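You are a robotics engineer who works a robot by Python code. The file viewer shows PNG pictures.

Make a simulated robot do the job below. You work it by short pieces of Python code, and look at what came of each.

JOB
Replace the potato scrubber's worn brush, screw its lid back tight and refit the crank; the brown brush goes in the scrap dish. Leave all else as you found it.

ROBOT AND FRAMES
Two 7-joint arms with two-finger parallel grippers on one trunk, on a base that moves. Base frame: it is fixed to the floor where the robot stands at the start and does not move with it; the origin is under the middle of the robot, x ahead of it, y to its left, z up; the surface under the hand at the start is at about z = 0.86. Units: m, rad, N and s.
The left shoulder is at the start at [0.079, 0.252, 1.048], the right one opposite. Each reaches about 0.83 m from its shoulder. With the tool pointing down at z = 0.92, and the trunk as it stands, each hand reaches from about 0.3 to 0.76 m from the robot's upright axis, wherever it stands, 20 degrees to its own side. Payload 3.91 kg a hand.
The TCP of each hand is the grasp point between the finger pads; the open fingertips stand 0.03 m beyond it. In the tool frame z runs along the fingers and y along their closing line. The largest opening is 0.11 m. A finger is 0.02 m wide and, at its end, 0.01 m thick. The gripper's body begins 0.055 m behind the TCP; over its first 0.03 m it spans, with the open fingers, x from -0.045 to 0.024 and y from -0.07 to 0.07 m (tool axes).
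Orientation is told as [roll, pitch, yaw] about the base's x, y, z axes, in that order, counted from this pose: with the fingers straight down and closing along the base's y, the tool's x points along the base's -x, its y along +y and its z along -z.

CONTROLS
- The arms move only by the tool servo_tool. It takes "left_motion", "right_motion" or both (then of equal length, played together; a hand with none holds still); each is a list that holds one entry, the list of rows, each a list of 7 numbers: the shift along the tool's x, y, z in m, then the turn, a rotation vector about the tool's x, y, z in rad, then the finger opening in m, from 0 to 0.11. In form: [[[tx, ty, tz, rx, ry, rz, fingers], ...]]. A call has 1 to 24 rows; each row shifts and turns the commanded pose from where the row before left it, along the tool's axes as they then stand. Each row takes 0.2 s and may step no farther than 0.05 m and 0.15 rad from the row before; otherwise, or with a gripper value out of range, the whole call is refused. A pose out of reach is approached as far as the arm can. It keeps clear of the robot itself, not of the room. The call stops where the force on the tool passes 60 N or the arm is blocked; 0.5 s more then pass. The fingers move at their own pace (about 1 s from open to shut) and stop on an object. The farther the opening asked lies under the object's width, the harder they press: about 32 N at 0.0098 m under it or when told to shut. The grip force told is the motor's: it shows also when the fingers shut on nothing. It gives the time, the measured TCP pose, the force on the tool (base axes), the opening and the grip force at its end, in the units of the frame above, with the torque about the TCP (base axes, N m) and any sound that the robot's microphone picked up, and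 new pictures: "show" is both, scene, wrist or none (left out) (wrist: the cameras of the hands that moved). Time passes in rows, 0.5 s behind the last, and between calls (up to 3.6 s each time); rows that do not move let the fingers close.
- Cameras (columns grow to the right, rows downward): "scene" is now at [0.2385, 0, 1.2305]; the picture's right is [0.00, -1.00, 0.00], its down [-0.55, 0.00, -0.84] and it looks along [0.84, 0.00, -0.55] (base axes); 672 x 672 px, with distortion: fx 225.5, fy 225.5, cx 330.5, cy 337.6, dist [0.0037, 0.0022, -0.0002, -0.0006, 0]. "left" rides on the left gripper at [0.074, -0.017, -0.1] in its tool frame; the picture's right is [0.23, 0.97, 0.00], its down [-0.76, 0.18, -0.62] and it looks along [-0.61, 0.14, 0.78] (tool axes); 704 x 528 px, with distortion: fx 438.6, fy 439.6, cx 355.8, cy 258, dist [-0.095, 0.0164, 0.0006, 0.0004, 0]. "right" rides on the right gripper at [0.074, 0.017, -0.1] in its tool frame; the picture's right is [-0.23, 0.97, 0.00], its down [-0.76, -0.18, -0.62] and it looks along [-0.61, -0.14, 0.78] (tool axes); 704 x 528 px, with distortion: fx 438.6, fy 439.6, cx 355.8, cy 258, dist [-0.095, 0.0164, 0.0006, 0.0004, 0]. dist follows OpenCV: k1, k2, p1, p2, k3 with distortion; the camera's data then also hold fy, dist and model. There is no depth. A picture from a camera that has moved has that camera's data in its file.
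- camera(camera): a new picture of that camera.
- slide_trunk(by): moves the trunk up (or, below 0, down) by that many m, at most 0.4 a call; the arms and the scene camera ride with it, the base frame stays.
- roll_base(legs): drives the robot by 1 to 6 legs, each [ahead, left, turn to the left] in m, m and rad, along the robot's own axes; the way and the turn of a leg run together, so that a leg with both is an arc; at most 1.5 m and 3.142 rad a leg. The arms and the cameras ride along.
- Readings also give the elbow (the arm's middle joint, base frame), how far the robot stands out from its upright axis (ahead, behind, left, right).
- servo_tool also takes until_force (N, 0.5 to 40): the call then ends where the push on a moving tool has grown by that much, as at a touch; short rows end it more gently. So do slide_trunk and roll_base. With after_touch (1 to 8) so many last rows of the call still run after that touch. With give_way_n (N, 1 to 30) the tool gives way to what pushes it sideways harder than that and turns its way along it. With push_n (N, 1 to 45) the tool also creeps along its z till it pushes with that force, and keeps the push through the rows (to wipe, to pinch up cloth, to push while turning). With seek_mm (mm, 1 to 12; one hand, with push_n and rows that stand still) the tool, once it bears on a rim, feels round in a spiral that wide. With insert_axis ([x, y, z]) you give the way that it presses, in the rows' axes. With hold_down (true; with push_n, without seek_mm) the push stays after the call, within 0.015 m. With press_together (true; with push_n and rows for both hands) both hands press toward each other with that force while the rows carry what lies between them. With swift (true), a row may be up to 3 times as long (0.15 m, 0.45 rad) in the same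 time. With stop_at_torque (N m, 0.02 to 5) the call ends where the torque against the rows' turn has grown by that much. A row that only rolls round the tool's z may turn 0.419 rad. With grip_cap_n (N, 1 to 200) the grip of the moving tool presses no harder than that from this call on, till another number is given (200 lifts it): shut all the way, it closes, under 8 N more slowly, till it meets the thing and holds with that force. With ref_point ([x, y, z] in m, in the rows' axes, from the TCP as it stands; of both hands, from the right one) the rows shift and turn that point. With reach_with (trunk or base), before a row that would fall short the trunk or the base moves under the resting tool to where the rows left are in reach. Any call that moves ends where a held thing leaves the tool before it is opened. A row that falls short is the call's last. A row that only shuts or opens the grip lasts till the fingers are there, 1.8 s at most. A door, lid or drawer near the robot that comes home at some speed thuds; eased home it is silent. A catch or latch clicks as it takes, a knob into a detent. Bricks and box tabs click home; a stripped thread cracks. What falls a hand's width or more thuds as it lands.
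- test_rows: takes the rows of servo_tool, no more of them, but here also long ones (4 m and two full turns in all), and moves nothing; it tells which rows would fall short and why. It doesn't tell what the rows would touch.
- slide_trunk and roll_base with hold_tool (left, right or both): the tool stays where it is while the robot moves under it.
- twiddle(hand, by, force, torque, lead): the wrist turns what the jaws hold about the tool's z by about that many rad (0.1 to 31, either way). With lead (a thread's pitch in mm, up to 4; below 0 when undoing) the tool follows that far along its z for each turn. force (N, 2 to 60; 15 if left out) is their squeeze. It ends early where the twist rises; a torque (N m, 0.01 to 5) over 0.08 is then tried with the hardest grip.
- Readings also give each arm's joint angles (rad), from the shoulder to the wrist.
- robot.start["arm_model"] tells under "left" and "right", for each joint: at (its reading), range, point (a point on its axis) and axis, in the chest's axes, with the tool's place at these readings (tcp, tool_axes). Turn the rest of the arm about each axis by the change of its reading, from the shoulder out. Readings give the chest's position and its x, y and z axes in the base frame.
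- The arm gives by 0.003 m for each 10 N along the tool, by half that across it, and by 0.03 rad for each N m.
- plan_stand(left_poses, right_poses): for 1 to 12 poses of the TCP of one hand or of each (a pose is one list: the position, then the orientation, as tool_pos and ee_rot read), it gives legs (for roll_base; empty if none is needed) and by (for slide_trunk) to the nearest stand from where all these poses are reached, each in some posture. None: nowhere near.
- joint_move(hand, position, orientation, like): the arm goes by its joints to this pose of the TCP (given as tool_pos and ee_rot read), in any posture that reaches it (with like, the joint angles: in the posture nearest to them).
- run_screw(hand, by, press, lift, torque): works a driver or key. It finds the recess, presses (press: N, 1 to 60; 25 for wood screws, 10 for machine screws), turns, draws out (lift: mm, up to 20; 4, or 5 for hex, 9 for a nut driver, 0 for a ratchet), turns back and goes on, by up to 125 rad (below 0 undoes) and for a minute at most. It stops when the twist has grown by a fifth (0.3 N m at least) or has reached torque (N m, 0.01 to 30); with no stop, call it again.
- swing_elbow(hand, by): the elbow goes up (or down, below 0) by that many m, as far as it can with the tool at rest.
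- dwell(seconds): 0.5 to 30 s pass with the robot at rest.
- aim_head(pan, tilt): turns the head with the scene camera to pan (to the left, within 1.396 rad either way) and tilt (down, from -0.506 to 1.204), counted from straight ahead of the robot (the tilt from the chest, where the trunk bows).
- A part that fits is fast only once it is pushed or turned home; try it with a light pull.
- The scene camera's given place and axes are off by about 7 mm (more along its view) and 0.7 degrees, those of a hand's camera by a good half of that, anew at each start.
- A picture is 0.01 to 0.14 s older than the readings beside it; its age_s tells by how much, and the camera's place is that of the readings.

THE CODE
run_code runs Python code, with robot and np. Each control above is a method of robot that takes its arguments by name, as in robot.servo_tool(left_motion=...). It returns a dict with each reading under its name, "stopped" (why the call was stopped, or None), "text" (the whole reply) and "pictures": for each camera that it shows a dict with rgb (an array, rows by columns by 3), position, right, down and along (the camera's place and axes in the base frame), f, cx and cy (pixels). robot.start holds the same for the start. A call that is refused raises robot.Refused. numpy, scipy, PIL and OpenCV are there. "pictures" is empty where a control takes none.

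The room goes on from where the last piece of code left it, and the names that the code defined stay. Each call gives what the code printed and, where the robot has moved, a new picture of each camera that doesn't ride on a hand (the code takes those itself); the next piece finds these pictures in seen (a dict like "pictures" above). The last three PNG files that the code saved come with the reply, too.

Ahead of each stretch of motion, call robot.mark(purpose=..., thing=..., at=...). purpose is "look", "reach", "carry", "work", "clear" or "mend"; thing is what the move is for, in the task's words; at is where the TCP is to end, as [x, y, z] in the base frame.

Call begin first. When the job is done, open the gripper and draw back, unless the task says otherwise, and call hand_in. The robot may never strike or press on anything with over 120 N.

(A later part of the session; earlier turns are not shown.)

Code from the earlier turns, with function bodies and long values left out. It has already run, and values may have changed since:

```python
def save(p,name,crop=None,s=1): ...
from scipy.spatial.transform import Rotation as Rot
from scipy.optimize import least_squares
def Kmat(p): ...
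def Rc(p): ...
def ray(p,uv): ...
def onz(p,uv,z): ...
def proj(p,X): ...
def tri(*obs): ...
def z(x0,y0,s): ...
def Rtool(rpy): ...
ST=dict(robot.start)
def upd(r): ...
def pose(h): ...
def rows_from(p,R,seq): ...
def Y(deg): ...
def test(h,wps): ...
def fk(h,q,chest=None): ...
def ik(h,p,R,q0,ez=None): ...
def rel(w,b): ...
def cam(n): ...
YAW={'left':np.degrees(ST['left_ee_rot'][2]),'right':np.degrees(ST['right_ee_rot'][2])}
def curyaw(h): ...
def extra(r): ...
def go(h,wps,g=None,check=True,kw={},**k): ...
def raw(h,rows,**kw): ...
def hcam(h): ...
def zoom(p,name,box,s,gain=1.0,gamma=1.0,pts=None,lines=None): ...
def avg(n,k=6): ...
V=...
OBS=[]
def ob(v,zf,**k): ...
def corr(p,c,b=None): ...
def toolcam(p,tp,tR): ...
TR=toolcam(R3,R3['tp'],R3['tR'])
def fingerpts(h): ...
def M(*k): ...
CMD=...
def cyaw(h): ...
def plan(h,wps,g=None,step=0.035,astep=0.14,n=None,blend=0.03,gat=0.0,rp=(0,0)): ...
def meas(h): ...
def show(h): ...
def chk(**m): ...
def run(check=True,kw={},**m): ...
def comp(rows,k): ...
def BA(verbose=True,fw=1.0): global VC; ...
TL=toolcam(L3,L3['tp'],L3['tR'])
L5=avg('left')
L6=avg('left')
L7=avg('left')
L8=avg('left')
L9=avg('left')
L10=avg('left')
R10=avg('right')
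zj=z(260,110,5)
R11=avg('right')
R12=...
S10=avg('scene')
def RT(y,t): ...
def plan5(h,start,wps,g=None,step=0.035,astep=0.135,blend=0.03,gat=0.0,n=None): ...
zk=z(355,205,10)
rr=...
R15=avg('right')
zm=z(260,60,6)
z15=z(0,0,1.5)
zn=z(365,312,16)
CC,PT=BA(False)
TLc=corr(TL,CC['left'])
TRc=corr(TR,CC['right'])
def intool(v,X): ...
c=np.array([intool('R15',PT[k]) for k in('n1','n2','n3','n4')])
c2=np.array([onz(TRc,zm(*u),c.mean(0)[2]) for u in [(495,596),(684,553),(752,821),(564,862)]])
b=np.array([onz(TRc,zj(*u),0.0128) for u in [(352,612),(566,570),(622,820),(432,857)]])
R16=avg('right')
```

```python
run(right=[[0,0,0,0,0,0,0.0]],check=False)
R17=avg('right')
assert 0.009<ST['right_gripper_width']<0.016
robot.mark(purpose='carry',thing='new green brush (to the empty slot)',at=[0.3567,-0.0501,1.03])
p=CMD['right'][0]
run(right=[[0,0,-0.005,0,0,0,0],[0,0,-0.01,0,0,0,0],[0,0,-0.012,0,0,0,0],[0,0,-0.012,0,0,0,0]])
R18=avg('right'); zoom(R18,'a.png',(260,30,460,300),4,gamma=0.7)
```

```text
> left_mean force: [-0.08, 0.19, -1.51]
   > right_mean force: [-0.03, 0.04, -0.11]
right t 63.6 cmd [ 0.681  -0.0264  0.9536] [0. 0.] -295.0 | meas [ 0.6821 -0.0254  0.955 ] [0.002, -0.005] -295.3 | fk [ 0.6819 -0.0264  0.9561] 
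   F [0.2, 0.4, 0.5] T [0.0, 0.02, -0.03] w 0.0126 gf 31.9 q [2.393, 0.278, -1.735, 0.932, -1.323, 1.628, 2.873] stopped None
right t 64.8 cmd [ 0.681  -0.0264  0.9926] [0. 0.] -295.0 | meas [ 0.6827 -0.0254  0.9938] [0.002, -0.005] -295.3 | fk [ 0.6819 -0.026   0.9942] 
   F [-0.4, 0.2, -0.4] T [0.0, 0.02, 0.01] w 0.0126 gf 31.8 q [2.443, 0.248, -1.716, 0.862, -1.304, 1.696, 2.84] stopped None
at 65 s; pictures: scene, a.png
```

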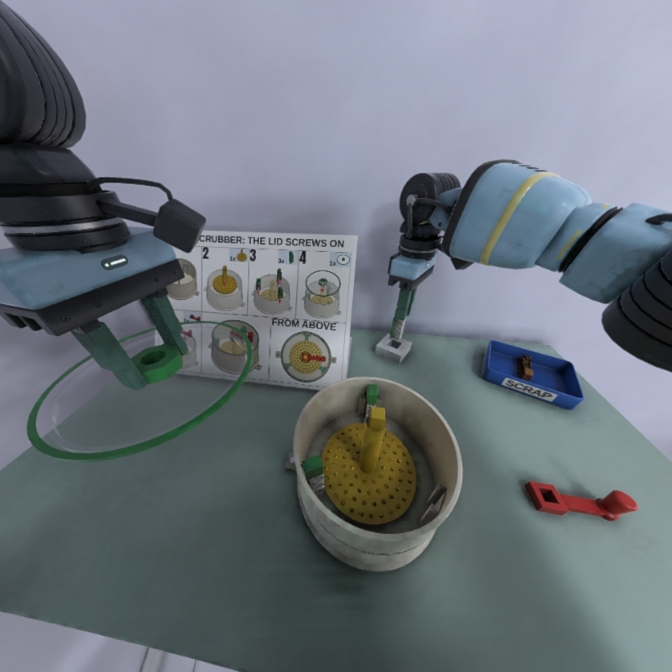

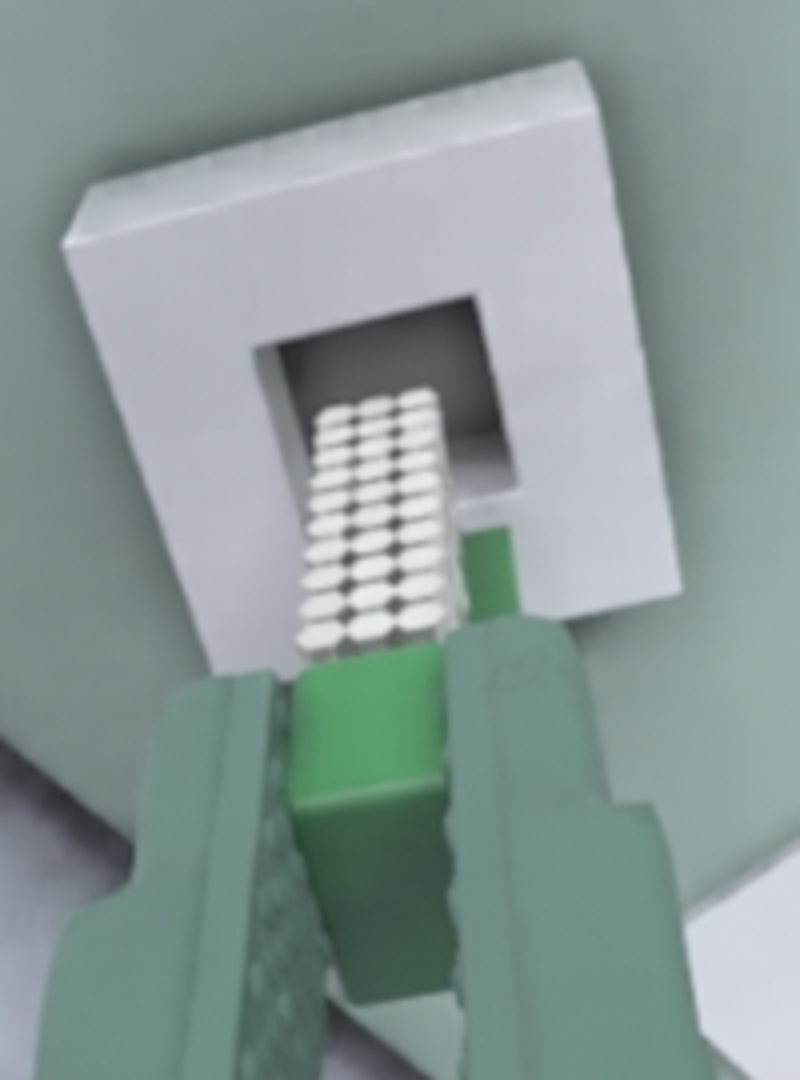

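```python
inw=np.array([np.cos(np.radians(64.2)),np.sin(np.radians(64.2))])
s=np.array([0.3578,-0.0497])
rr=plan('right',[(0.655,-0.05,1.02,-285),(0.49,-0.09,1.085,-195),(*(s+inw*0.008),1.085,-118),(*(s+inw*0.004),1.05,-115.8),(*(s+inw*0.0005),1.03,-115.8)],blend=0.015,step=0.02,astep=0.145)
print(len(rr),chk(right=comp(rr,2)))
run(right=rr)
R19=avg('right'); zoom(R19,'a.png',(310,95,420,205),9,gamma=0.7); zoom(R12,'b.png',(310,95,420,205),9,gamma=0.6)
```

```text
26 every row is in reach
right t 71.0 cmd [ 0.358  -0.0492  1.03  ] [0. 0.] -115.8 | meas [ 0.358  -0.0502  1.0322] [-0.005, 0.005] -115.7 | fk [ 0.3576 -0.0497  1.0329] 
   F [0.0, -0.6, 0.6] T [0.0, 0.03, 0.02] w 0.0125 gf 32.1 q [2.475, 0.571, -1.286, 2.194, -1.072, 1.759, 0.808] stopped None
at 71 s; pictures: scene, a.png, b.png
```

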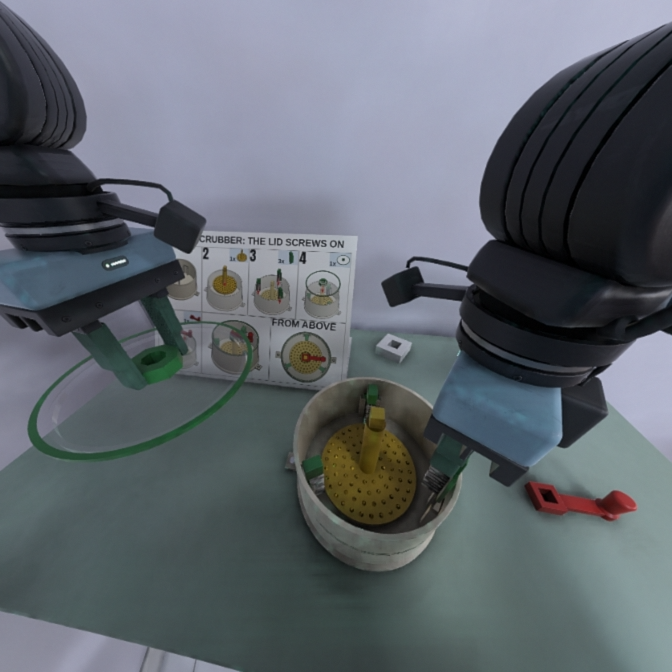

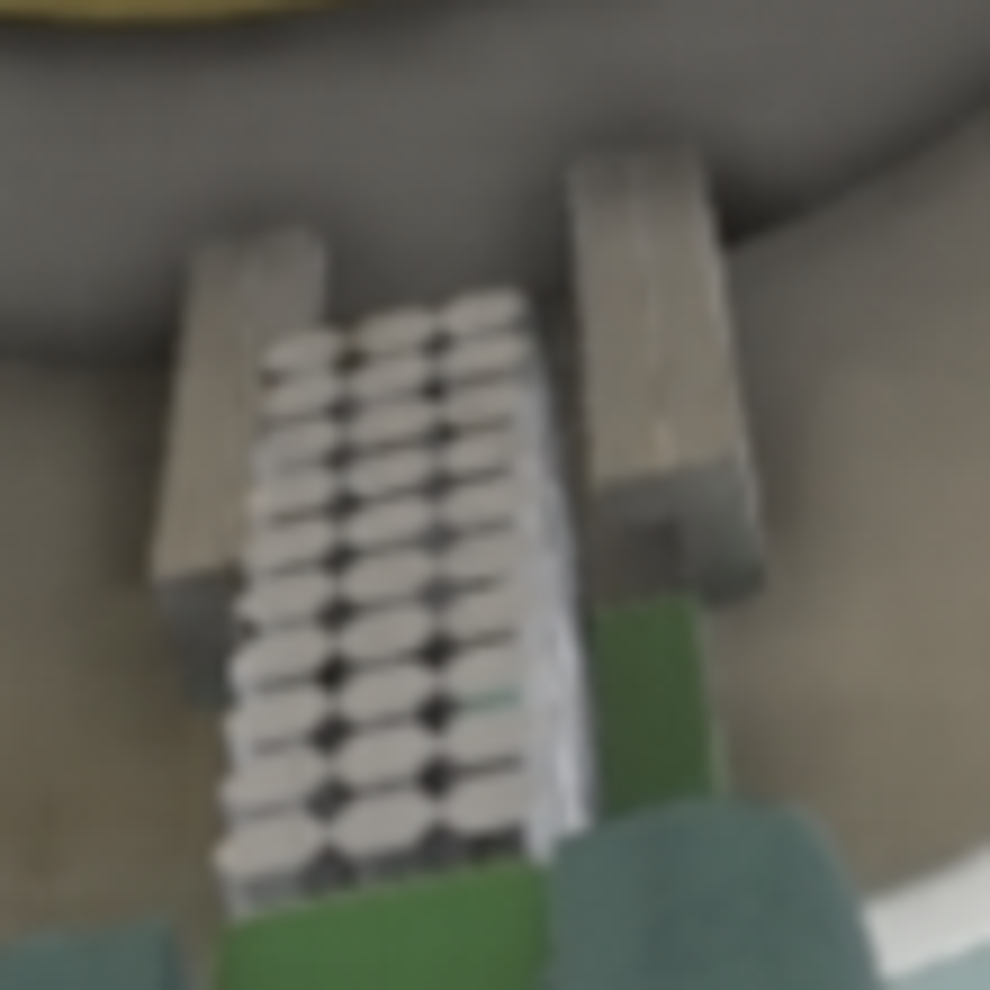

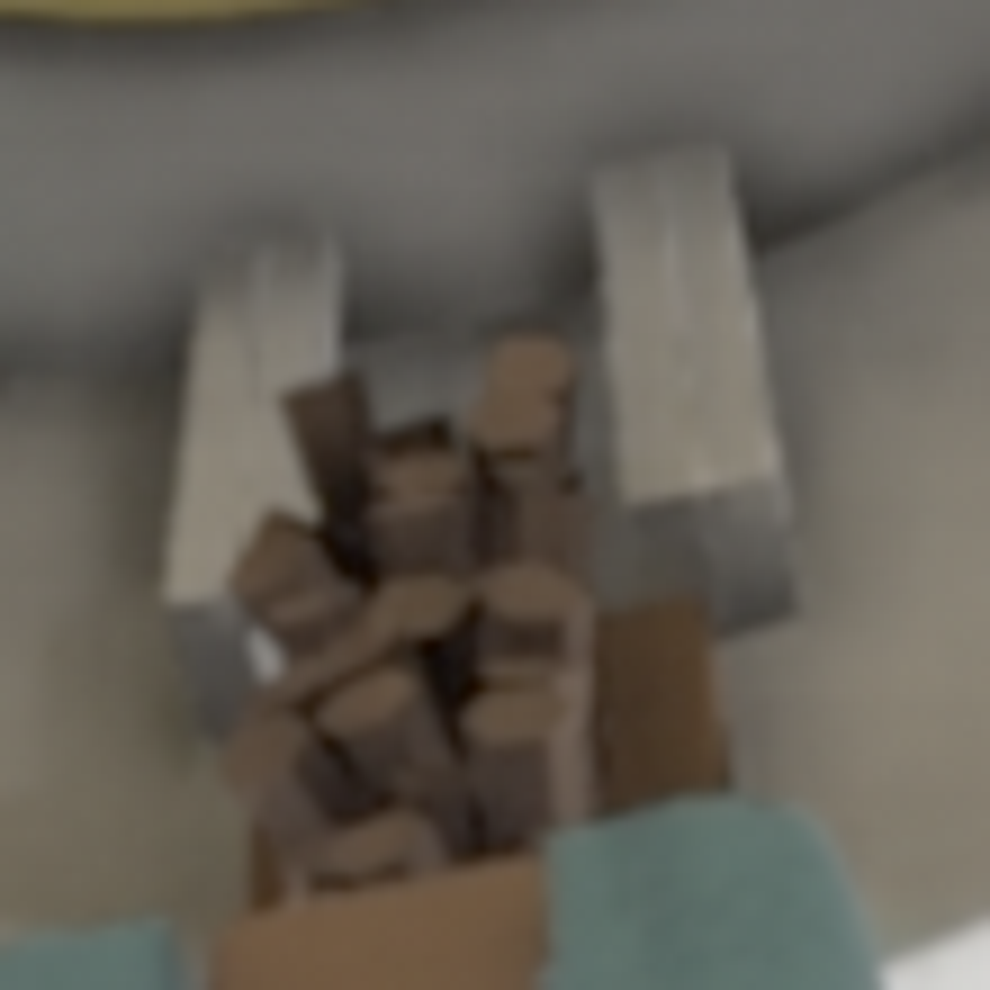

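```python
zo=z(310,95,9)
A=[(778,474),(168,604),(633,507),(802,613)];B=[(735,456),(153,581),(600,487),(765,587)]
a=np.array([onz(TRc,zo(*u),0.0932) for u in A]); print(a)
for zz in(0.100,0.101):
    b=np.array([onz(TRc,zo(*u),zz) for u in B]); print(zz,(b-a).mean(0), 'slot corner',onz(TRc,zo(678,522),zz))
print('plate corner',[onz(TRc,zo(697,593),zz) for zz in(0.088,0.090)],[onz(TRc,zo(704,595),zz) for zz in(0.088,0.090)])
from scipy.ndimage import map_coordinates,gaussian_filter
def circ_edge(p,cam_,c,r,zz,angs,w=0.003,sign=1,ch=lambda a:a.mean(2)):
    g=gaussian_filter(ch(p['rgb'].astype(float)),0.6); out=[]
    for t in angs:
        rs=np.linspace(r-w,r+w,61); uv=proj(cam_,np.c_[c[0]+rs*np.cos(t),c[1]+rs*np.sin(t),np.full(61,zz)])
        if uv.min()<2 or uv[:,0].max()>700: continue
        v=map_coordinates(g,[uv[:,1],uv[:,0]],order=3); d=sign*np.gradient(v); i=np.argmax(d)
        if 3<i<57: out.append(uv[i])
    return np.array(out)
def fitrim(p,z0,c0=(0.074,0.0)):
    angs=np.radians(np.r_[np.arange(110,150,1.5),np.arange(212,255,1.5)])
    uv=circ_edge(p,TRc,c0,0.0918,z0,angs,w=0.0028)
    uv2=circ_edge(p,TRc,c0,0.0615,z0+0.076,np.radians(np.arange(125,235,2)),w=0.006,sign=-1,ch=lambda a:a[...,0]-a[...,2])
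    out=[]
    for U,r,zz in((uv,0.0918,z0),(uv2,0.0615,z0+0.076)):
        f=lambda x:[np.hypot(*(onz(TRc,u,x[2])[:2]-x[:2]))-r for u in U]
        s=least_squares(f,[*c0,zz],loss='soft_l1',f_scale=0.0002,x_scale=0.001); out.append((s.x,len(U),np.median(np.abs(s.fun)).round(5)))
    return out
print(fitrim(R12,0.060));print(fitrim(R19,0.0675,(0.073,-0.001)))
```

```text
[[-0.0073  0.0172  0.0932]
 [-0.0071 -0.0155  0.0932]
 [-0.0074  0.0095  0.0932]
 [-0.0154  0.017   0.0932]]
0.1 [-0.0015 -0.0019  0.0068] slot corner [-0.0119  0.0114  0.1   ]
0.101 [-0.002  -0.0019  0.0078] slot corner [-0.0124  0.0113  0.101 ]
plate corner [array([-0.0104,  0.012 ,  0.088 ]), array([-0.0114,  0.0119,  0.09  ])] [array([-0.0106,  0.0124,  0.088 ]), array([-0.0116,  0.0123,  0.09  ])]
[(array([0.0739, 0.0009, 0.0593]), 56, np.float64(0.00014)), (array([0.0749, 0.0017, 0.1209]), 55, np.float64(3e-05))]
[(array([ 0.0714, -0.0011,  0.0683]), 56, np.float64(0.00014)), (array([ 0.0727, -0.    ,  0.1287]), 55, np.float64(5e-05))]
at 71 s; pictures: none, as the robot has not moved
```

```python
robot.mark(purpose='work',thing='new green brush (slide it into the slot)',at=[0.3561,-0.0515,0.9688])
rows=[[-0.002,-0.0014,0.002,0,0,0,0],[0,0,0.002,0,0,0,0]]+[[0,0,0.003,0,0,0,0]]*4+[[0,0,0.005,0,0,0,0]]*8+[[0,0,0.003,0,0,0,0]]*4
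run(right=rows,kw=dict(until_force=6))
R20=avg('right'); zoom(R20,'a.png',(260,110,460,330),5,gamma=0.7)
```

```text
> stopped in row 18 (right hand): the force on the tool changed by as much as was asked; the commanded pose now lies on the row's line, as far along as the tool got
  (resync right )
right t 75.0 cmd [ 0.3575 -0.0507  0.9693] [-0.005  0.005] -115.7 | meas [ 0.3575 -0.0507  0.9693] [-0.005, 0.005] -115.7 | fk [ 0.356  -0.051   0.9705] 
   F [0.3, -0.7, 0.8] T [-0.06, -0.02, 0.0] w 0.0125 gf 32.5 q [2.358, 0.59, -1.363, 2.299, -1.225, 1.686, 0.845] stopped stopped in row 18 (right hand): the force on the tool changed by as much as was asked; the commanded pose now lies on the row's line, as far along as the tool got
at 75 s; pictures: scene, a.png
```

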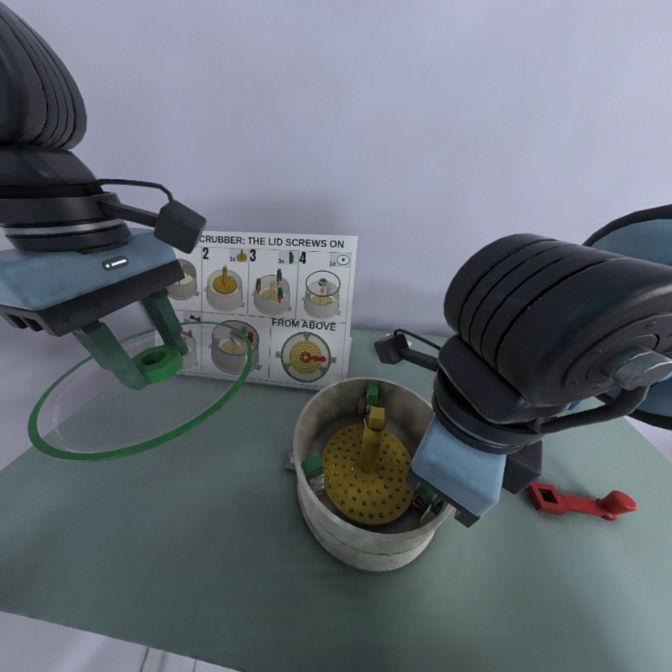

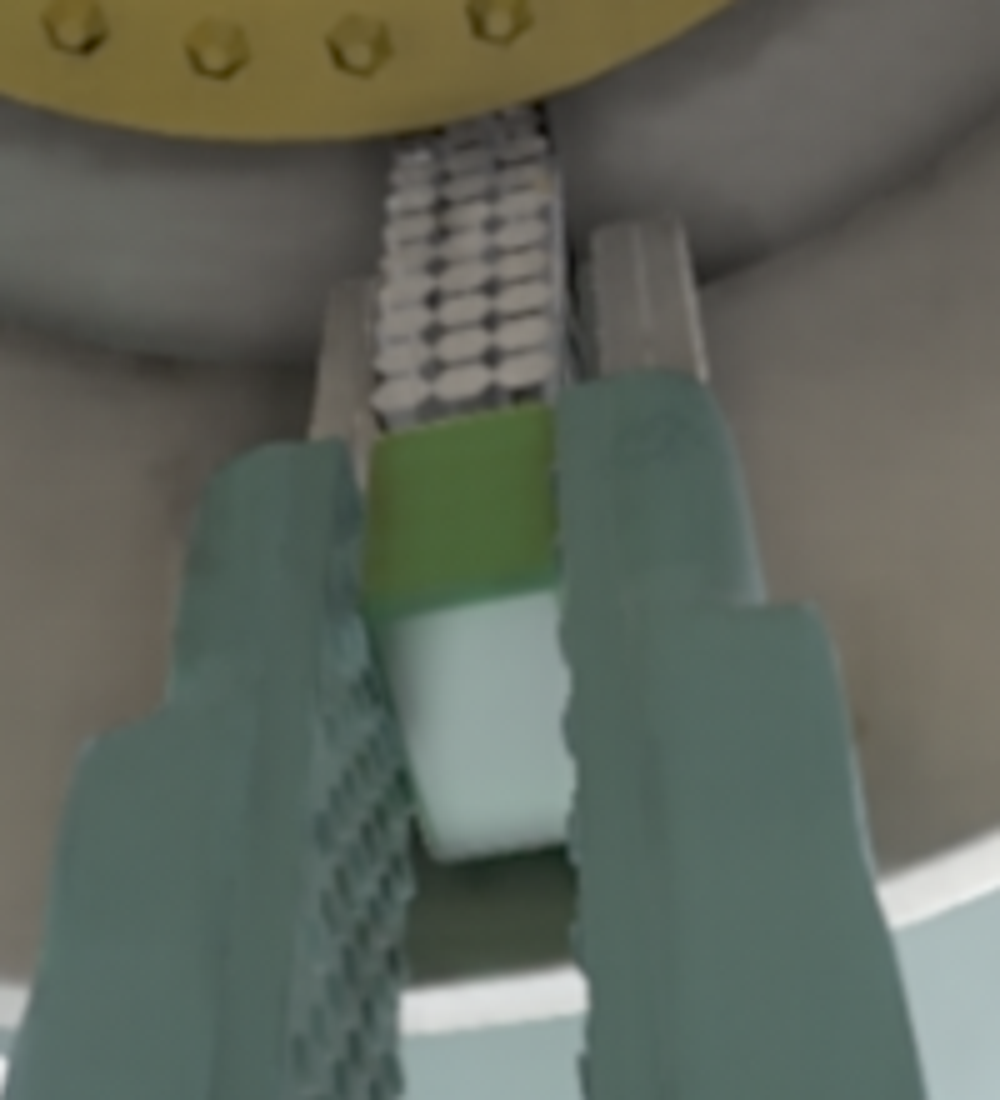

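```python
print(fitrim(R11,0.005));print(fitrim(R20,0.005))
robot.mark(purpose='clear',thing='new green brush',at=[0.36,-0.052,1.03])
run(right=[[0,0,0,0,0,0,0.026]],check=False)
R21=avg('right'); zoom(R21,'a.png',(260,110,460,330),5,gamma=0.7,pts=[zj(*u) for u in [(352,612),(566,570),(622,820),(432,857),(368,432),(558,391),(297,572),(622,536),(681,206)]])
```

```text
[(array([0.0732, 0.0008, 0.0057]), 56, np.float64(0.00016)), (array([0.0751, 0.0018, 0.0703]), 55, np.float64(6e-05))]
[(array([ 0.0725, -0.0003,  0.0062]), 56, np.float64(0.00015)), (array([0.0744, 0.0008, 0.0711]), 55, np.float64(5e-05))]
   > left_mean force: [0.33, -0.08, -1.84]
   > right_mean force: [-0.09, -0.12, 0.34]
right t 75.6 cmd [ 0.3575 -0.0507  0.9693] [-0.005  0.005] -115.7 | meas [ 0.3561 -0.0505  0.9686] [-0.005, 0.005] -115.7 | fk [ 0.3555 -0.0499  0.97  ] 
   F [-0.5, 1.3, 0.5] T [0.02, 0.01, 0.02] w 0.0258 gf 0.0 q [2.358, 0.585, -1.365, 2.297, -1.225, 1.686, 0.846] stopped None
at 76 s; pictures: scene, a.png
```

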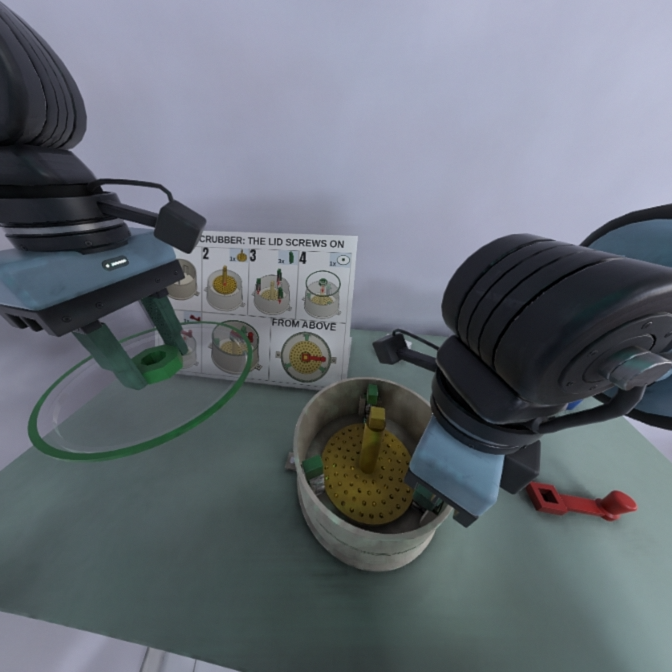

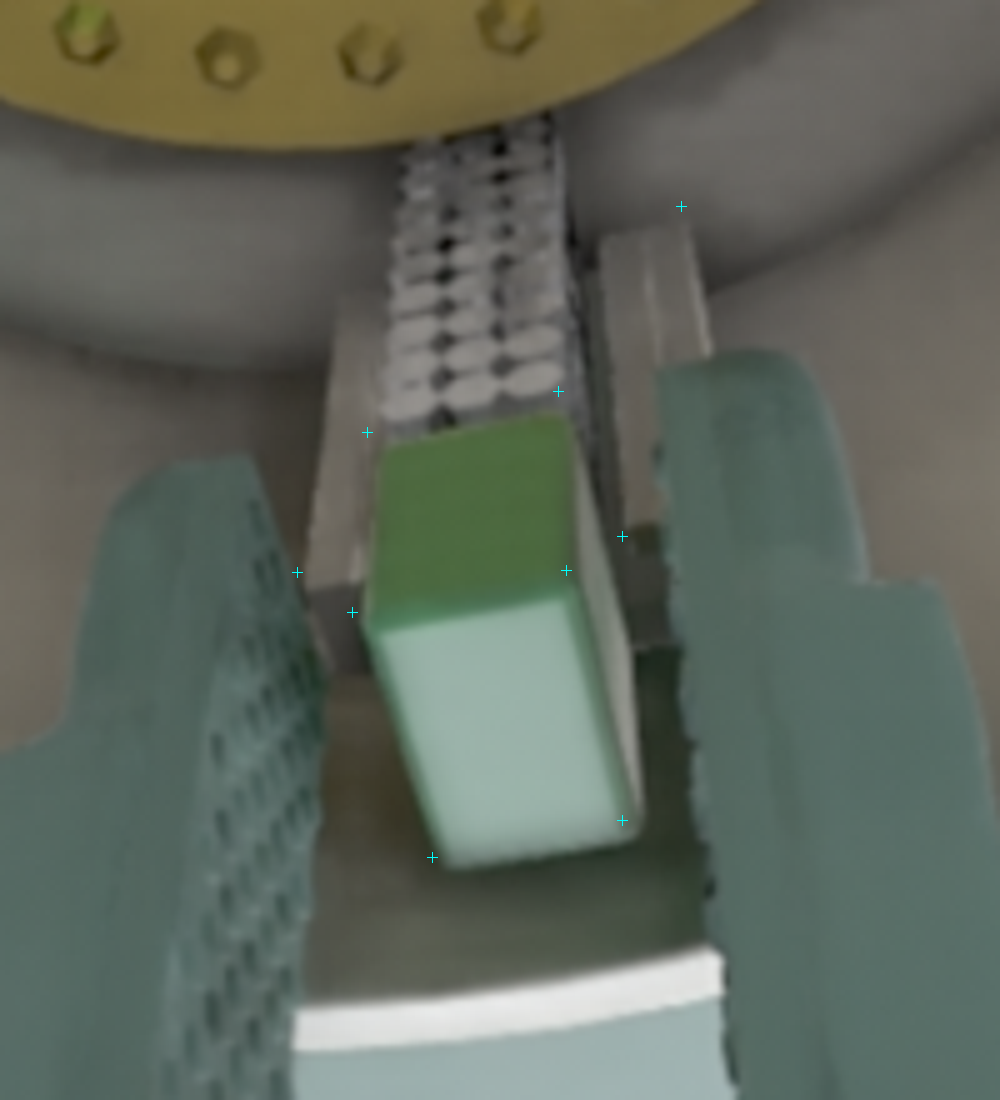

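```python
CMD['right']=[np.array([0.3562,-0.0500,0.9680]),Rtool([-0.001,0.001,np.radians(-115.8)])]
rr=plan('right',[(0.3575,-0.0472,1.025,-115.8),(0.41,-0.219,1.01,-86),(0.41,-0.219,0.95,-85.9)],g=0.05,gat=0.3,blend=0.02,step=0.025)
l2=plan('left',[(0.3892,0.03,1.083,86.9),(0.3892,0.0155,1.078,86.9),(0.3892,0.0155,1.058,86.9)],blend=0.01,step=0.025)
ll=[[0,0,0,0,0,0,0]]*5+l2; print(len(rr),len(ll))
run(right=rr[:3])
R22=avg('right'); zoom(R22,'b.png',(305,75,425,245),6,gamma=0.6)
robot.mark(purpose='carry',thing='lid (back on the tub)',at=[0.3887,0.0155,1.005])
run(right=rr[3:],left=ll[3:])
L11=avg('left'); zoom(L11,'a.png',(0,0,704,400),1.6)
```

```text
13 17
right t 76.7 cmd [ 0.3608 -0.0582  1.0228] [-0.0008  0.0008] -113.9 | meas [ 0.3598 -0.0588  1.0254] [-0.004, 0.006] -114.1 | fk [ 0.3597 -0.0578  1.0269] 
   F [-0.2, -1.1, 0.5] T [0.01, 0.0, 0.03] w 0.0258 gf 0.0 q [2.44, 0.595, -1.265, 2.217, -1.089, 1.775, 0.777] stopped None
right t 79.8 cmd [ 0.41  -0.219  0.95 ] [0. 0.] -85.9 | meas [ 0.411  -0.2218  0.9517] [0.002, 0.005] -85.8 | fk [ 0.4102 -0.2205  0.9527] 
   F [0.0, -0.4, 0.5] T [0.03, -0.01, -0.04] w 0.0498 gf 0.1 q [2.234, 1.216, -1.292, 2.384, -1.286, 1.785, -0.225] stopped None
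left t 79.8 cmd [0.3892 0.0155 1.058 ] [0. 0.] 86.9 | meas [0.3865 0.0139 1.0575] [0.001, 0.001] 87.1 | fk [0.386  0.0145 1.0591] 
   F [0.3, 0.0, -2.3] T [-0.01, 0.0, 0.01] w 0.0439 gf 31.7 q [2.768, 0.105, -1.602, 1.677, 2.185, -1.543, 2.854] stopped None
at 80 s; pictures: scene, b.png, a.png
```

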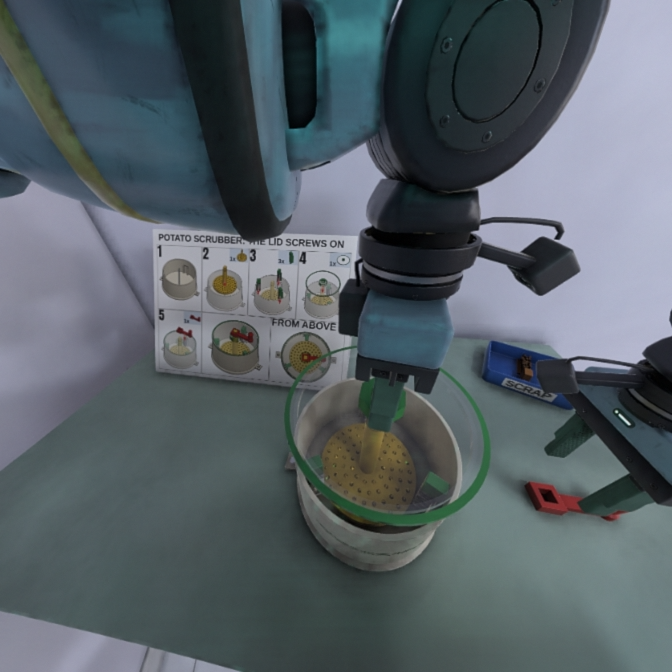

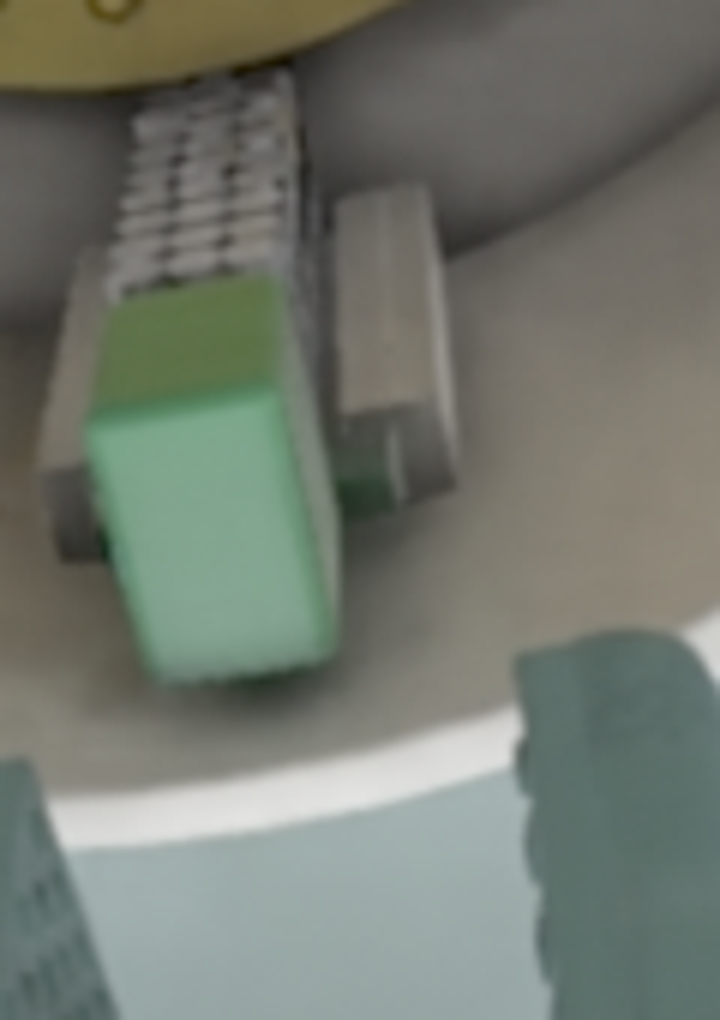

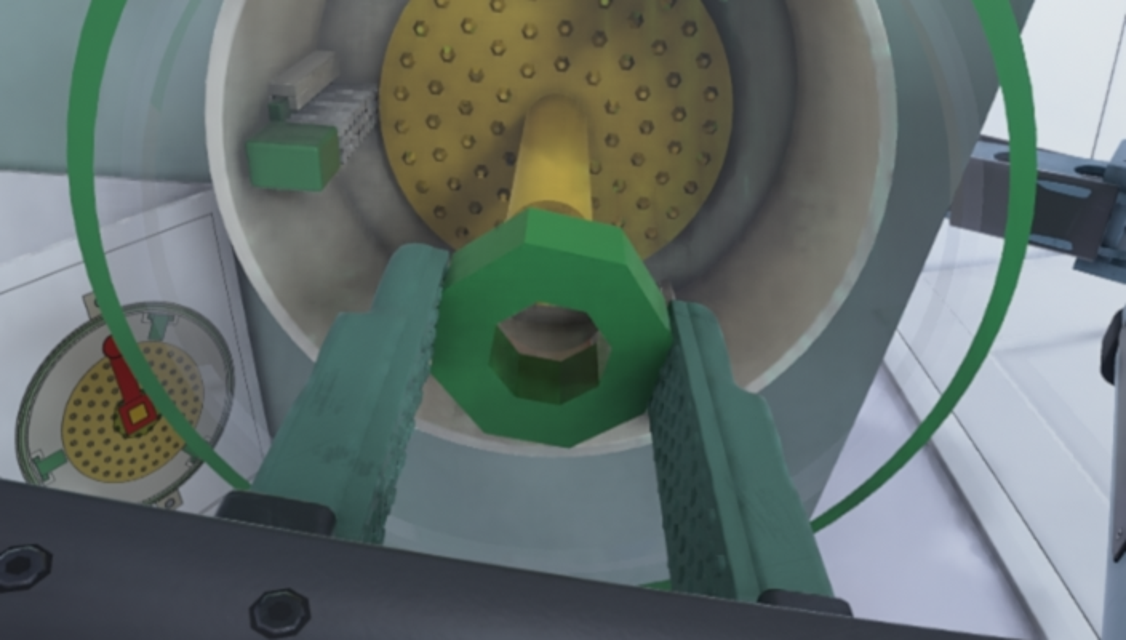

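```python
def fitc(p,cam_,c0,r,z0,angs,w,sign,ch,fixr=True):
    U=circ_edge(p,cam_,c0,r,z0,np.radians(angs),w=w,sign=sign,ch=ch)
    f=lambda x:[np.hypot(*(onz(cam_,u,x[2])[:2]-x[:2]))-r for u in U]
    s=least_squares(f,[*c0,z0],loss='cauchy',f_scale=0.0002,x_scale=0.001); return s.x,len(U),np.median(np.abs(s.fun)).round(5)
yel=lambda a:(a[...,0]-a[...,2]); grn=lambda a:(a[...,1]-a[...,0]/2-a[...,2]/2)
def disc(p,tz): return fitc(p,TLc,(0,0),0.0615,tz-0.903,np.r_[np.arange(50,140,2),np.arange(225,310,2)],0.006,-1,yel)
def lidring(p): return fitc(p,TLc,(0,0),0.099,0.033,np.r_[np.arange(60,135,2),np.arange(228,300,2)],0.006,-1,grn)
for nm,p in(('L5',L5),('L6',L6),('L7',L7),('L8',L8),('L9',L9),('L10',L10),('L11',L11)):
    d=disc(p,p['tp'][2]); l=lidring(p); print(nm,d,l,d[0]-l[0])
```

```text
L5 (array([ 0.0051, -0.001 ,  0.0998]), 80, np.float64(8e-05)) (array([0.0009, 0.0001, 0.0318]), 70, np.float64(7e-05)) [ 0.0042 -0.0011  0.068 ]
L6 (array([ 0.006 , -0.0012,  0.1005]), 78, np.float64(8e-05)) (array([0.0007, 0.0002, 0.0317]), 70, np.float64(0.0001)) [ 0.0053 -0.0013  0.0688]
L7 (array([ 0.0048, -0.0006,  0.1022]), 81, np.float64(4e-05)) (array([0.0005, 0.0001, 0.0317]), 69, np.float64(8e-05)) [ 0.0043 -0.0006  0.0705]
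L8 (array([ 0.0047, -0.0009,  0.1024]), 83, np.float64(7e-05)) (array([0.0002, 0.    , 0.0318]), 70, np.float64(0.00011)) [ 0.0045 -0.0009  0.0706]
L9 (array([ 0.0041, -0.0001,  0.1029]), 82, np.float64(8e-05)) (array([-0.0009,  0.0002,  0.0315]), 71, np.float64(6e-05)) [ 0.0049 -0.0003  0.0714]
L10 (array([ 0.0048, -0.0005,  0.1254]), 80, np.float64(6e-05)) (array([-0.0007,  0.0001,  0.0316]), 70, np.float64(9e-05)) [ 0.0055 -0.0006  0.0938]
L11 (array([ 0.0032, -0.0019,  0.1537]), 81, np.float64(6e-05)) (array([-0.0007,  0.    ,  0.0316]), 71, np.float64(9e-05)) [ 0.0039 -0.002   0.1222]
at 80 s; pictures: none, as the robot has not moved
```

```python
rows=[[-0.0012,-0.0014,0.004,0,0,0,0]]+[[0,0,0.005,0,0,0,0]]*9+[[0,0,0.0025,0,0,0,0]]*5
run(left=rows,kw=dict(until_force=6))
L12=avg('left'); zoom(L12,'a.png',(0,0,704,400),1.6)
d=disc(L12,L12['tp'][2]); l=lidring(L12); print(d,l,d[0]-l[0])
```

```text
> stopped in row 14 (left hand): the force on the tool changed by as much as was asked; the commanded pose now lies on the row's line, as far along as the tool got
  (resync left )
left t 83.2 cmd [0.3885 0.0149 1.0043] [0.001 0.003] 87.1 | meas [0.3885 0.0149 1.0043] [0.001, 0.003] 87.1 | fk [0.3875 0.0146 1.0046] 
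   F [0.5, -3.1, -2.0] T [0.03, 0.08, -0.01] w 0.0439 gf 32.1 q [2.691, 0.106, -1.66, 1.765, 2.096, -1.449, 2.901] stopped stopped in row 14 (left hand): the force on the tool changed by as much as was asked; the commanded pose now lies on the row's line, as far along as the tool got
(array([ 0.0034, -0.0006,  0.1032]), 79, np.float64(6e-05)) (array([-0.001 ,  0.0001,  0.0316]), 71, np.float64(0.00012)) [ 0.0045 -0.0007  0.0716]
at 83 s; pictures: scene, a.png
```

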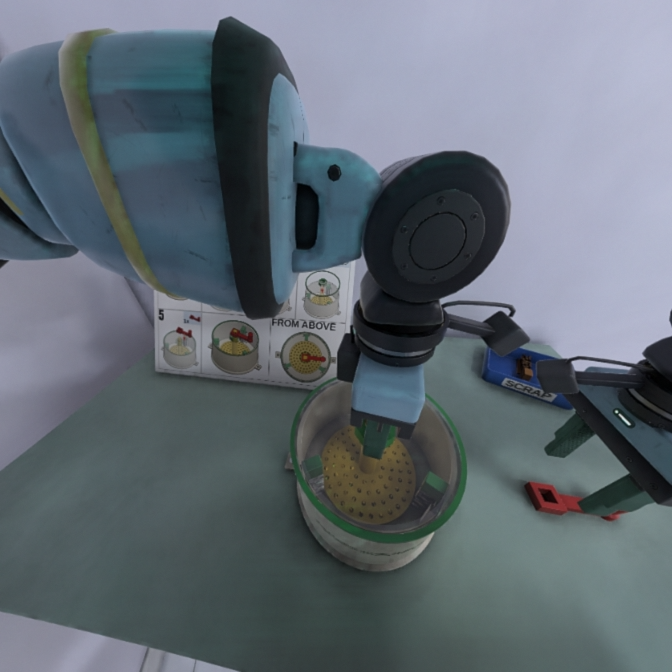

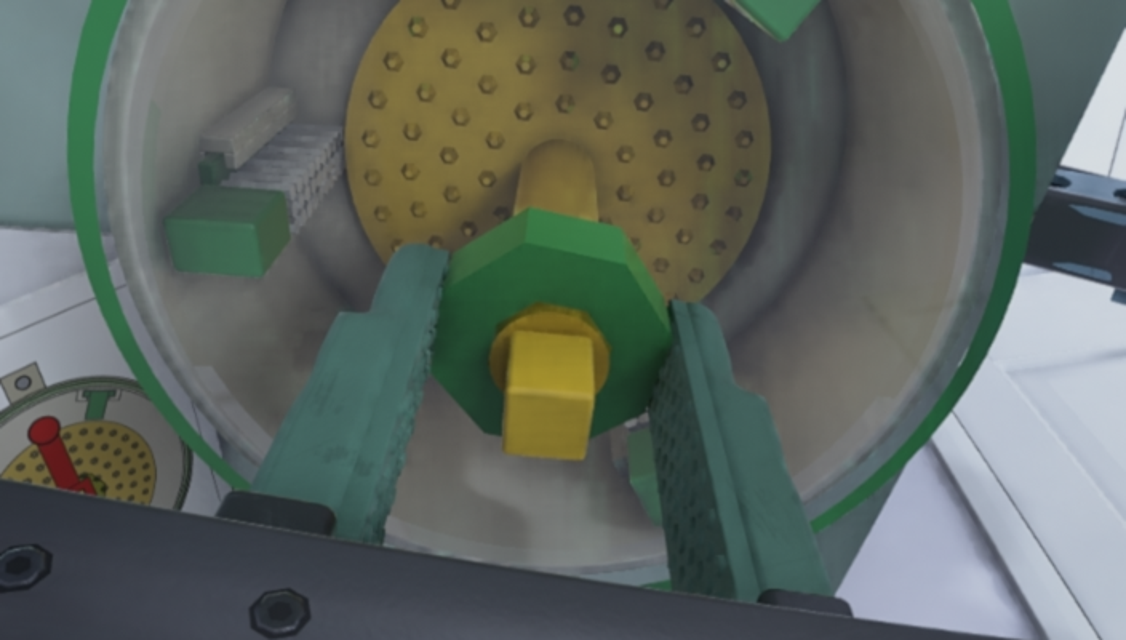

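```python
robot.mark(purpose='work',thing='lid (screw it on)',at=[0.3887,0.0155,1.0])
def turn_rows(n,a,dz,c=(0,0,0),g=0.0):
    c=np.array(c,float); t=c-Rot.from_rotvec([0,0,a]).apply(c)
    return [[t[0],t[1],dz,0,0,a,g] for _ in range(n)]
rows=turn_rows(24,0.1486,0.000071,(-0.0017,0,0))
rows[0][2]+=0.001; rows[1][2]+=0.001; rows[0][0]+=0.0005
run(left=rows,kw=dict(stop_at_torque=0.7))
L13=avg('left'); d=disc(L13,L13['tp'][2]); l=lidring(L13); print(d,l,d[0]-l[0])
if not ST['stopped']:
    run(left=turn_rows(13,0.1486,0.000071,(-0.0017,0,0)),kw=dict(stop_at_torque=0.7))
    L14=avg('left'); d=disc(L14,L14['tp'][2]); l=lidring(L14); print(d,l,d[0]-l[0]); zoom(L14,'a.png',(0,0,704,400),1.6)
```

```text
left t 88.4 cmd [0.3893 0.0176 1.0006] [ 0.0003 -0.0031] -117.3 | meas [0.3876 0.0161 1.0022] [0.0, -0.002] -117.2 | fk [0.388  0.0164 1.0009] 
   F [0.1, -8.2, 4.0] T [0.08, 0.03, 0.03] w 0.0439 gf 31.9 q [2.368, 0.093, -1.346, 1.772, 1.838, -1.759, -0.534] stopped None
(array([ 0.0045, -0.0012,  0.1016]), 83, np.float64(7e-05)) (array([-0.0008,  0.0001,  0.0316]), 71, np.float64(0.0001)) [ 0.0052 -0.0013  0.07  ]
left t 91.4 cmd [0.3897 0.0149 0.9997] [0.0028 0.0014] -227.9 | meas [0.3888 0.0148 1.0016] [-0.001, 0.0] -227.9 | fk [0.3888 0.0146 1.0023] 
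   F [-1.3, -4.1, 6.2] T [0.1, 0.17, 0.03] w 0.0439 gf 31.7 q [2.37, 0.086, -1.347, 1.765, 1.838, -1.759, -2.466] stopped None
(array([ 0.0037, -0.0011,  0.1007]), 81, np.float64(6e-05)) (array([-0.0006,  0.0001,  0.0316]), 71, np.float64(7e-05)) [ 0.0043 -0.0011  0.0691]
at 91 s; pictures: scene, a.png
```

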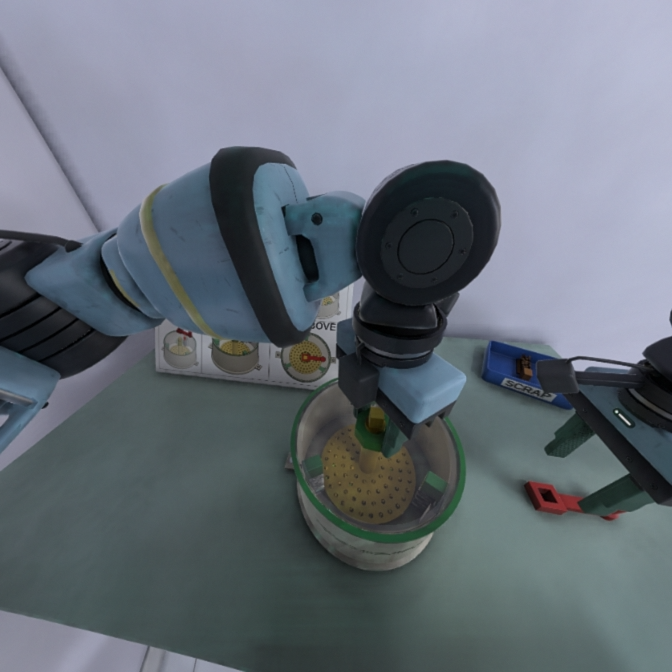

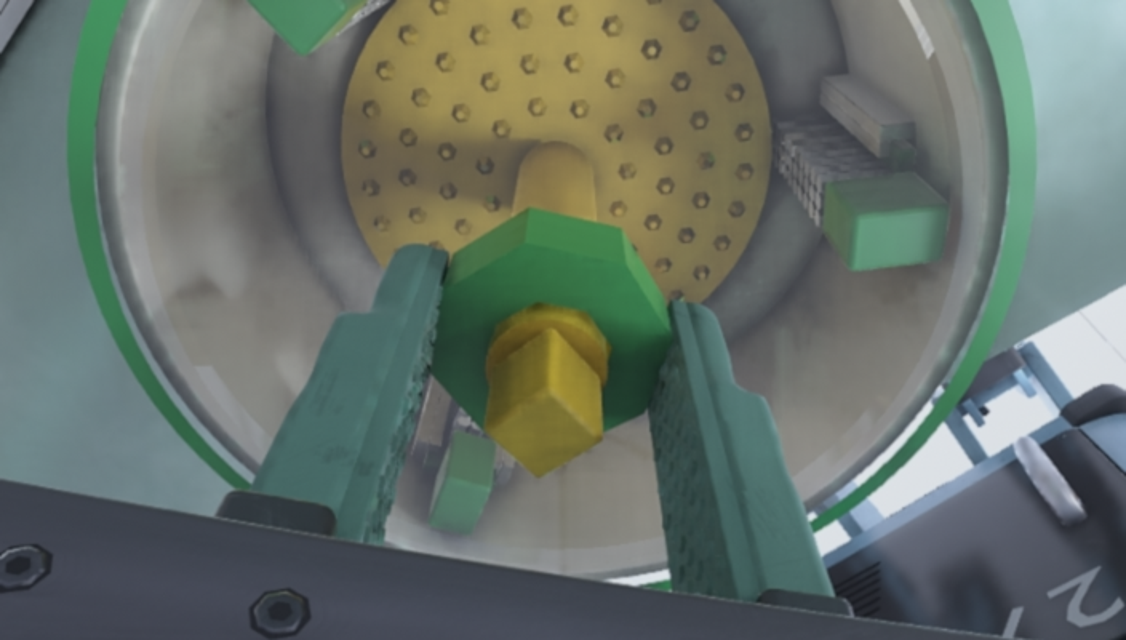

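```python
p,R=CMD['left']; y=YAW['left']
r0=rows_from(p,R,[(np.array([0.3888,0.0151,1.0012]),Y(y),0.06)])
run(left=r0+[[0,0,0,0,0,0,0.06]]+[[0,0,0,0,0,np.pi/8,0.06]]*8+[[0,0,0,0,0,0,0.06],[0,0,0,0,0,0,0.0]])
rows=turn_rows(11,0.14,0.00007)+turn_rows(13,0.06,0.00003); rows[0][2]+=0.0007
y0=YAW['left']
run(left=rows,kw=dict(stop_at_torque=0.8))
L15=avg('left'); d=disc(L15,L15['tp'][2]); l=lidring(L15); print(d,l,d[0]-l[0]); zoom(L15,'a.png',(0,0,704,400),1.6)
```

```text
NOT MOVED 0 left hand would fall short: row 4, 5, 6, 7, 8, 9, 10, 11, 12 (row 4: joint 6, 7 at its end (1 is at the shoulder); short by 0.001 m and 0.192 rad; another posture of the arm reaches the last pose; with reach_with the robot looks for a place from which the rows are in reach)
NOT MOVED 0 left hand would fall short: row 5, 6, 7, 8, 9, 10, 11, 12, 13, 14, 15, 16, 17, 18, 19, 20, 21, 22, 23, 24 (row 5: joint 6, 7 at its end (1 is at the shoulder); short by 0.001 m and 0.105 rad; another posture of the arm reaches the last pose; with reach_with the robot looks for a place from which the rows are in reach)
(array([ 0.0036, -0.0011,  0.1008]), 80, np.float64(6e-05)) (array([-0.0006,  0.0001,  0.0316]), 69, np.float64(7e-05)) [ 0.0042 -0.0011  0.0692]
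at 91 s; pictures: scene, a.png
```

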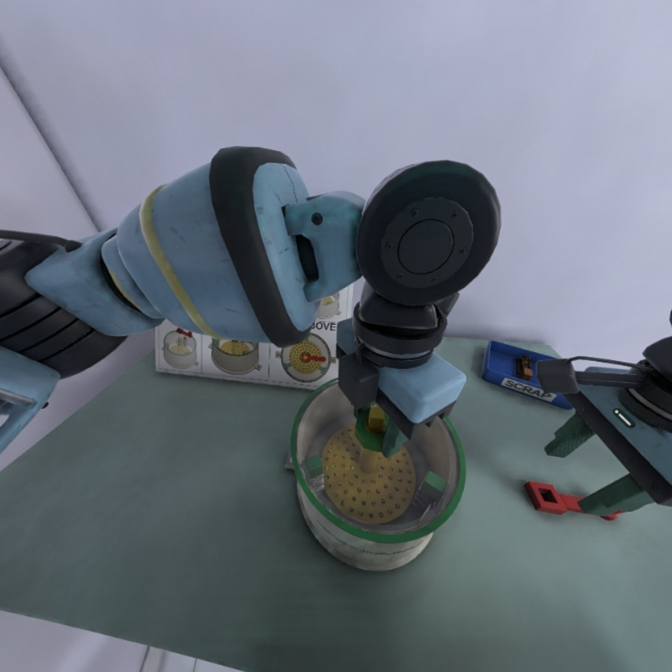

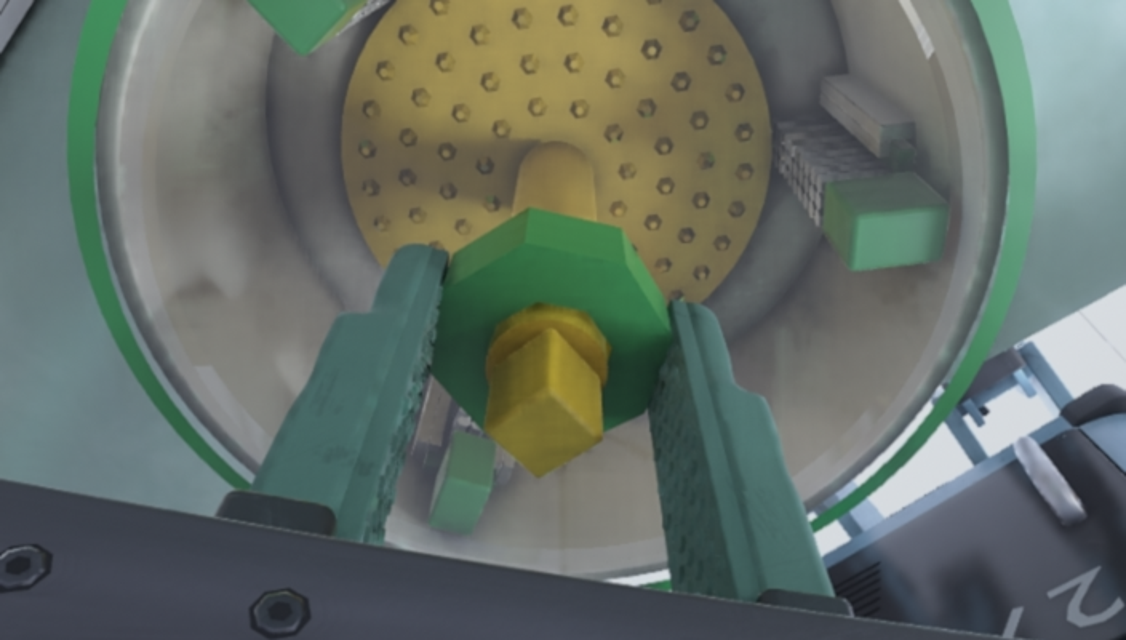

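```python
r=run(left=r0+[[0,0,0,0,0,0,0.06]]+[[0,0,0,0,0,-np.pi/8,0.06]]*8+[[0,0,0,0,0,0,0.06],[0,0,0,0,0,0,0.0]])
assert r is not None and 0.042<ST['left_gripper_width']<0.046
y0=YAW['left']
run(left=rows,kw=dict(stop_at_torque=0.8))
L15=avg('left'); d=disc(L15,L15['tp'][2]); l=lidring(L15); print(d,l,d[0]-l[0]); zoom(L15,'a.png',(0,0,704,400),1.6)
```

```text
> left_mean force: [-0.81, -1.07, 2.65]
   > right_mean force: [-0.09, 0.29, 0.4]
left t 94.8 cmd [0.3888 0.0151 1.0012] [0. 0.] -47.9 | meas [0.3883 0.0154 1.0004] [-0.002, 0.0] -47.6 | fk [0.388  0.0155 1.0007] 
   F [-2.7, -2.6, 3.1] T [0.05, -0.05, -0.03] w 0.0473 gf 32.1 q [2.707, 0.106, -1.688, 1.77, 2.11, -1.424, 0.545] stopped None
Traceback (most recent call last):
  File "code53", line 3, in <module>
    assert r is not None and 0.042<ST['left_gripper_width']<0.046
           ^^^^^^^^^^^^^^^^^^^^^^^^^^^^^^^^^^^^^^^^^^^^^^^^^^^^^^
AssertionError
at 95 s; pictures: scene
```

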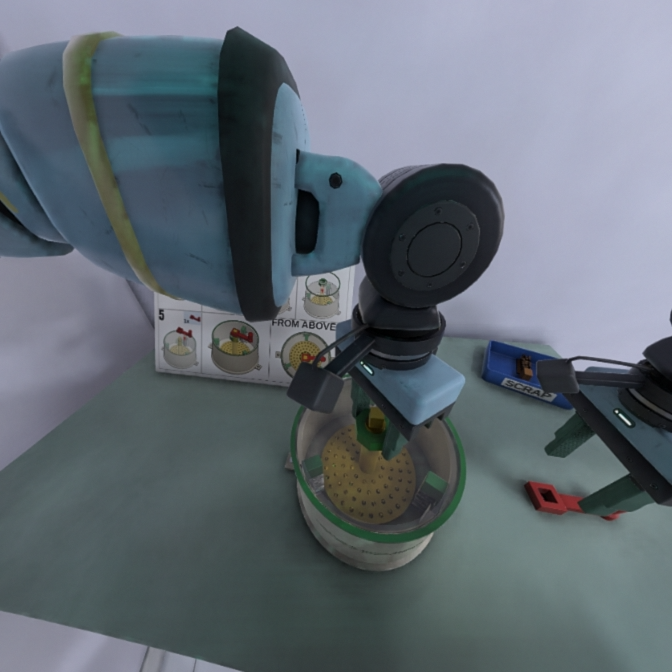

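```python
L15=avg('left'); d=disc(L15,L15['tp'][2]); l=lidring(L15); print(d,l,d[0]-l[0]); zoom(L15,'a.png',(180,60,520,330),3.5); zoom(L14,'b.png',(180,60,520,330),3.5)
```

```text
(array([ 0.0055, -0.0004,  0.0994]), 76, np.float64(7e-05)) (array([-0.    ,  0.0002,  0.0297]), 70, np.float64(7e-05)) [ 0.0055 -0.0006  0.0697]
at 95 s; pictures: a.png, b.png
```

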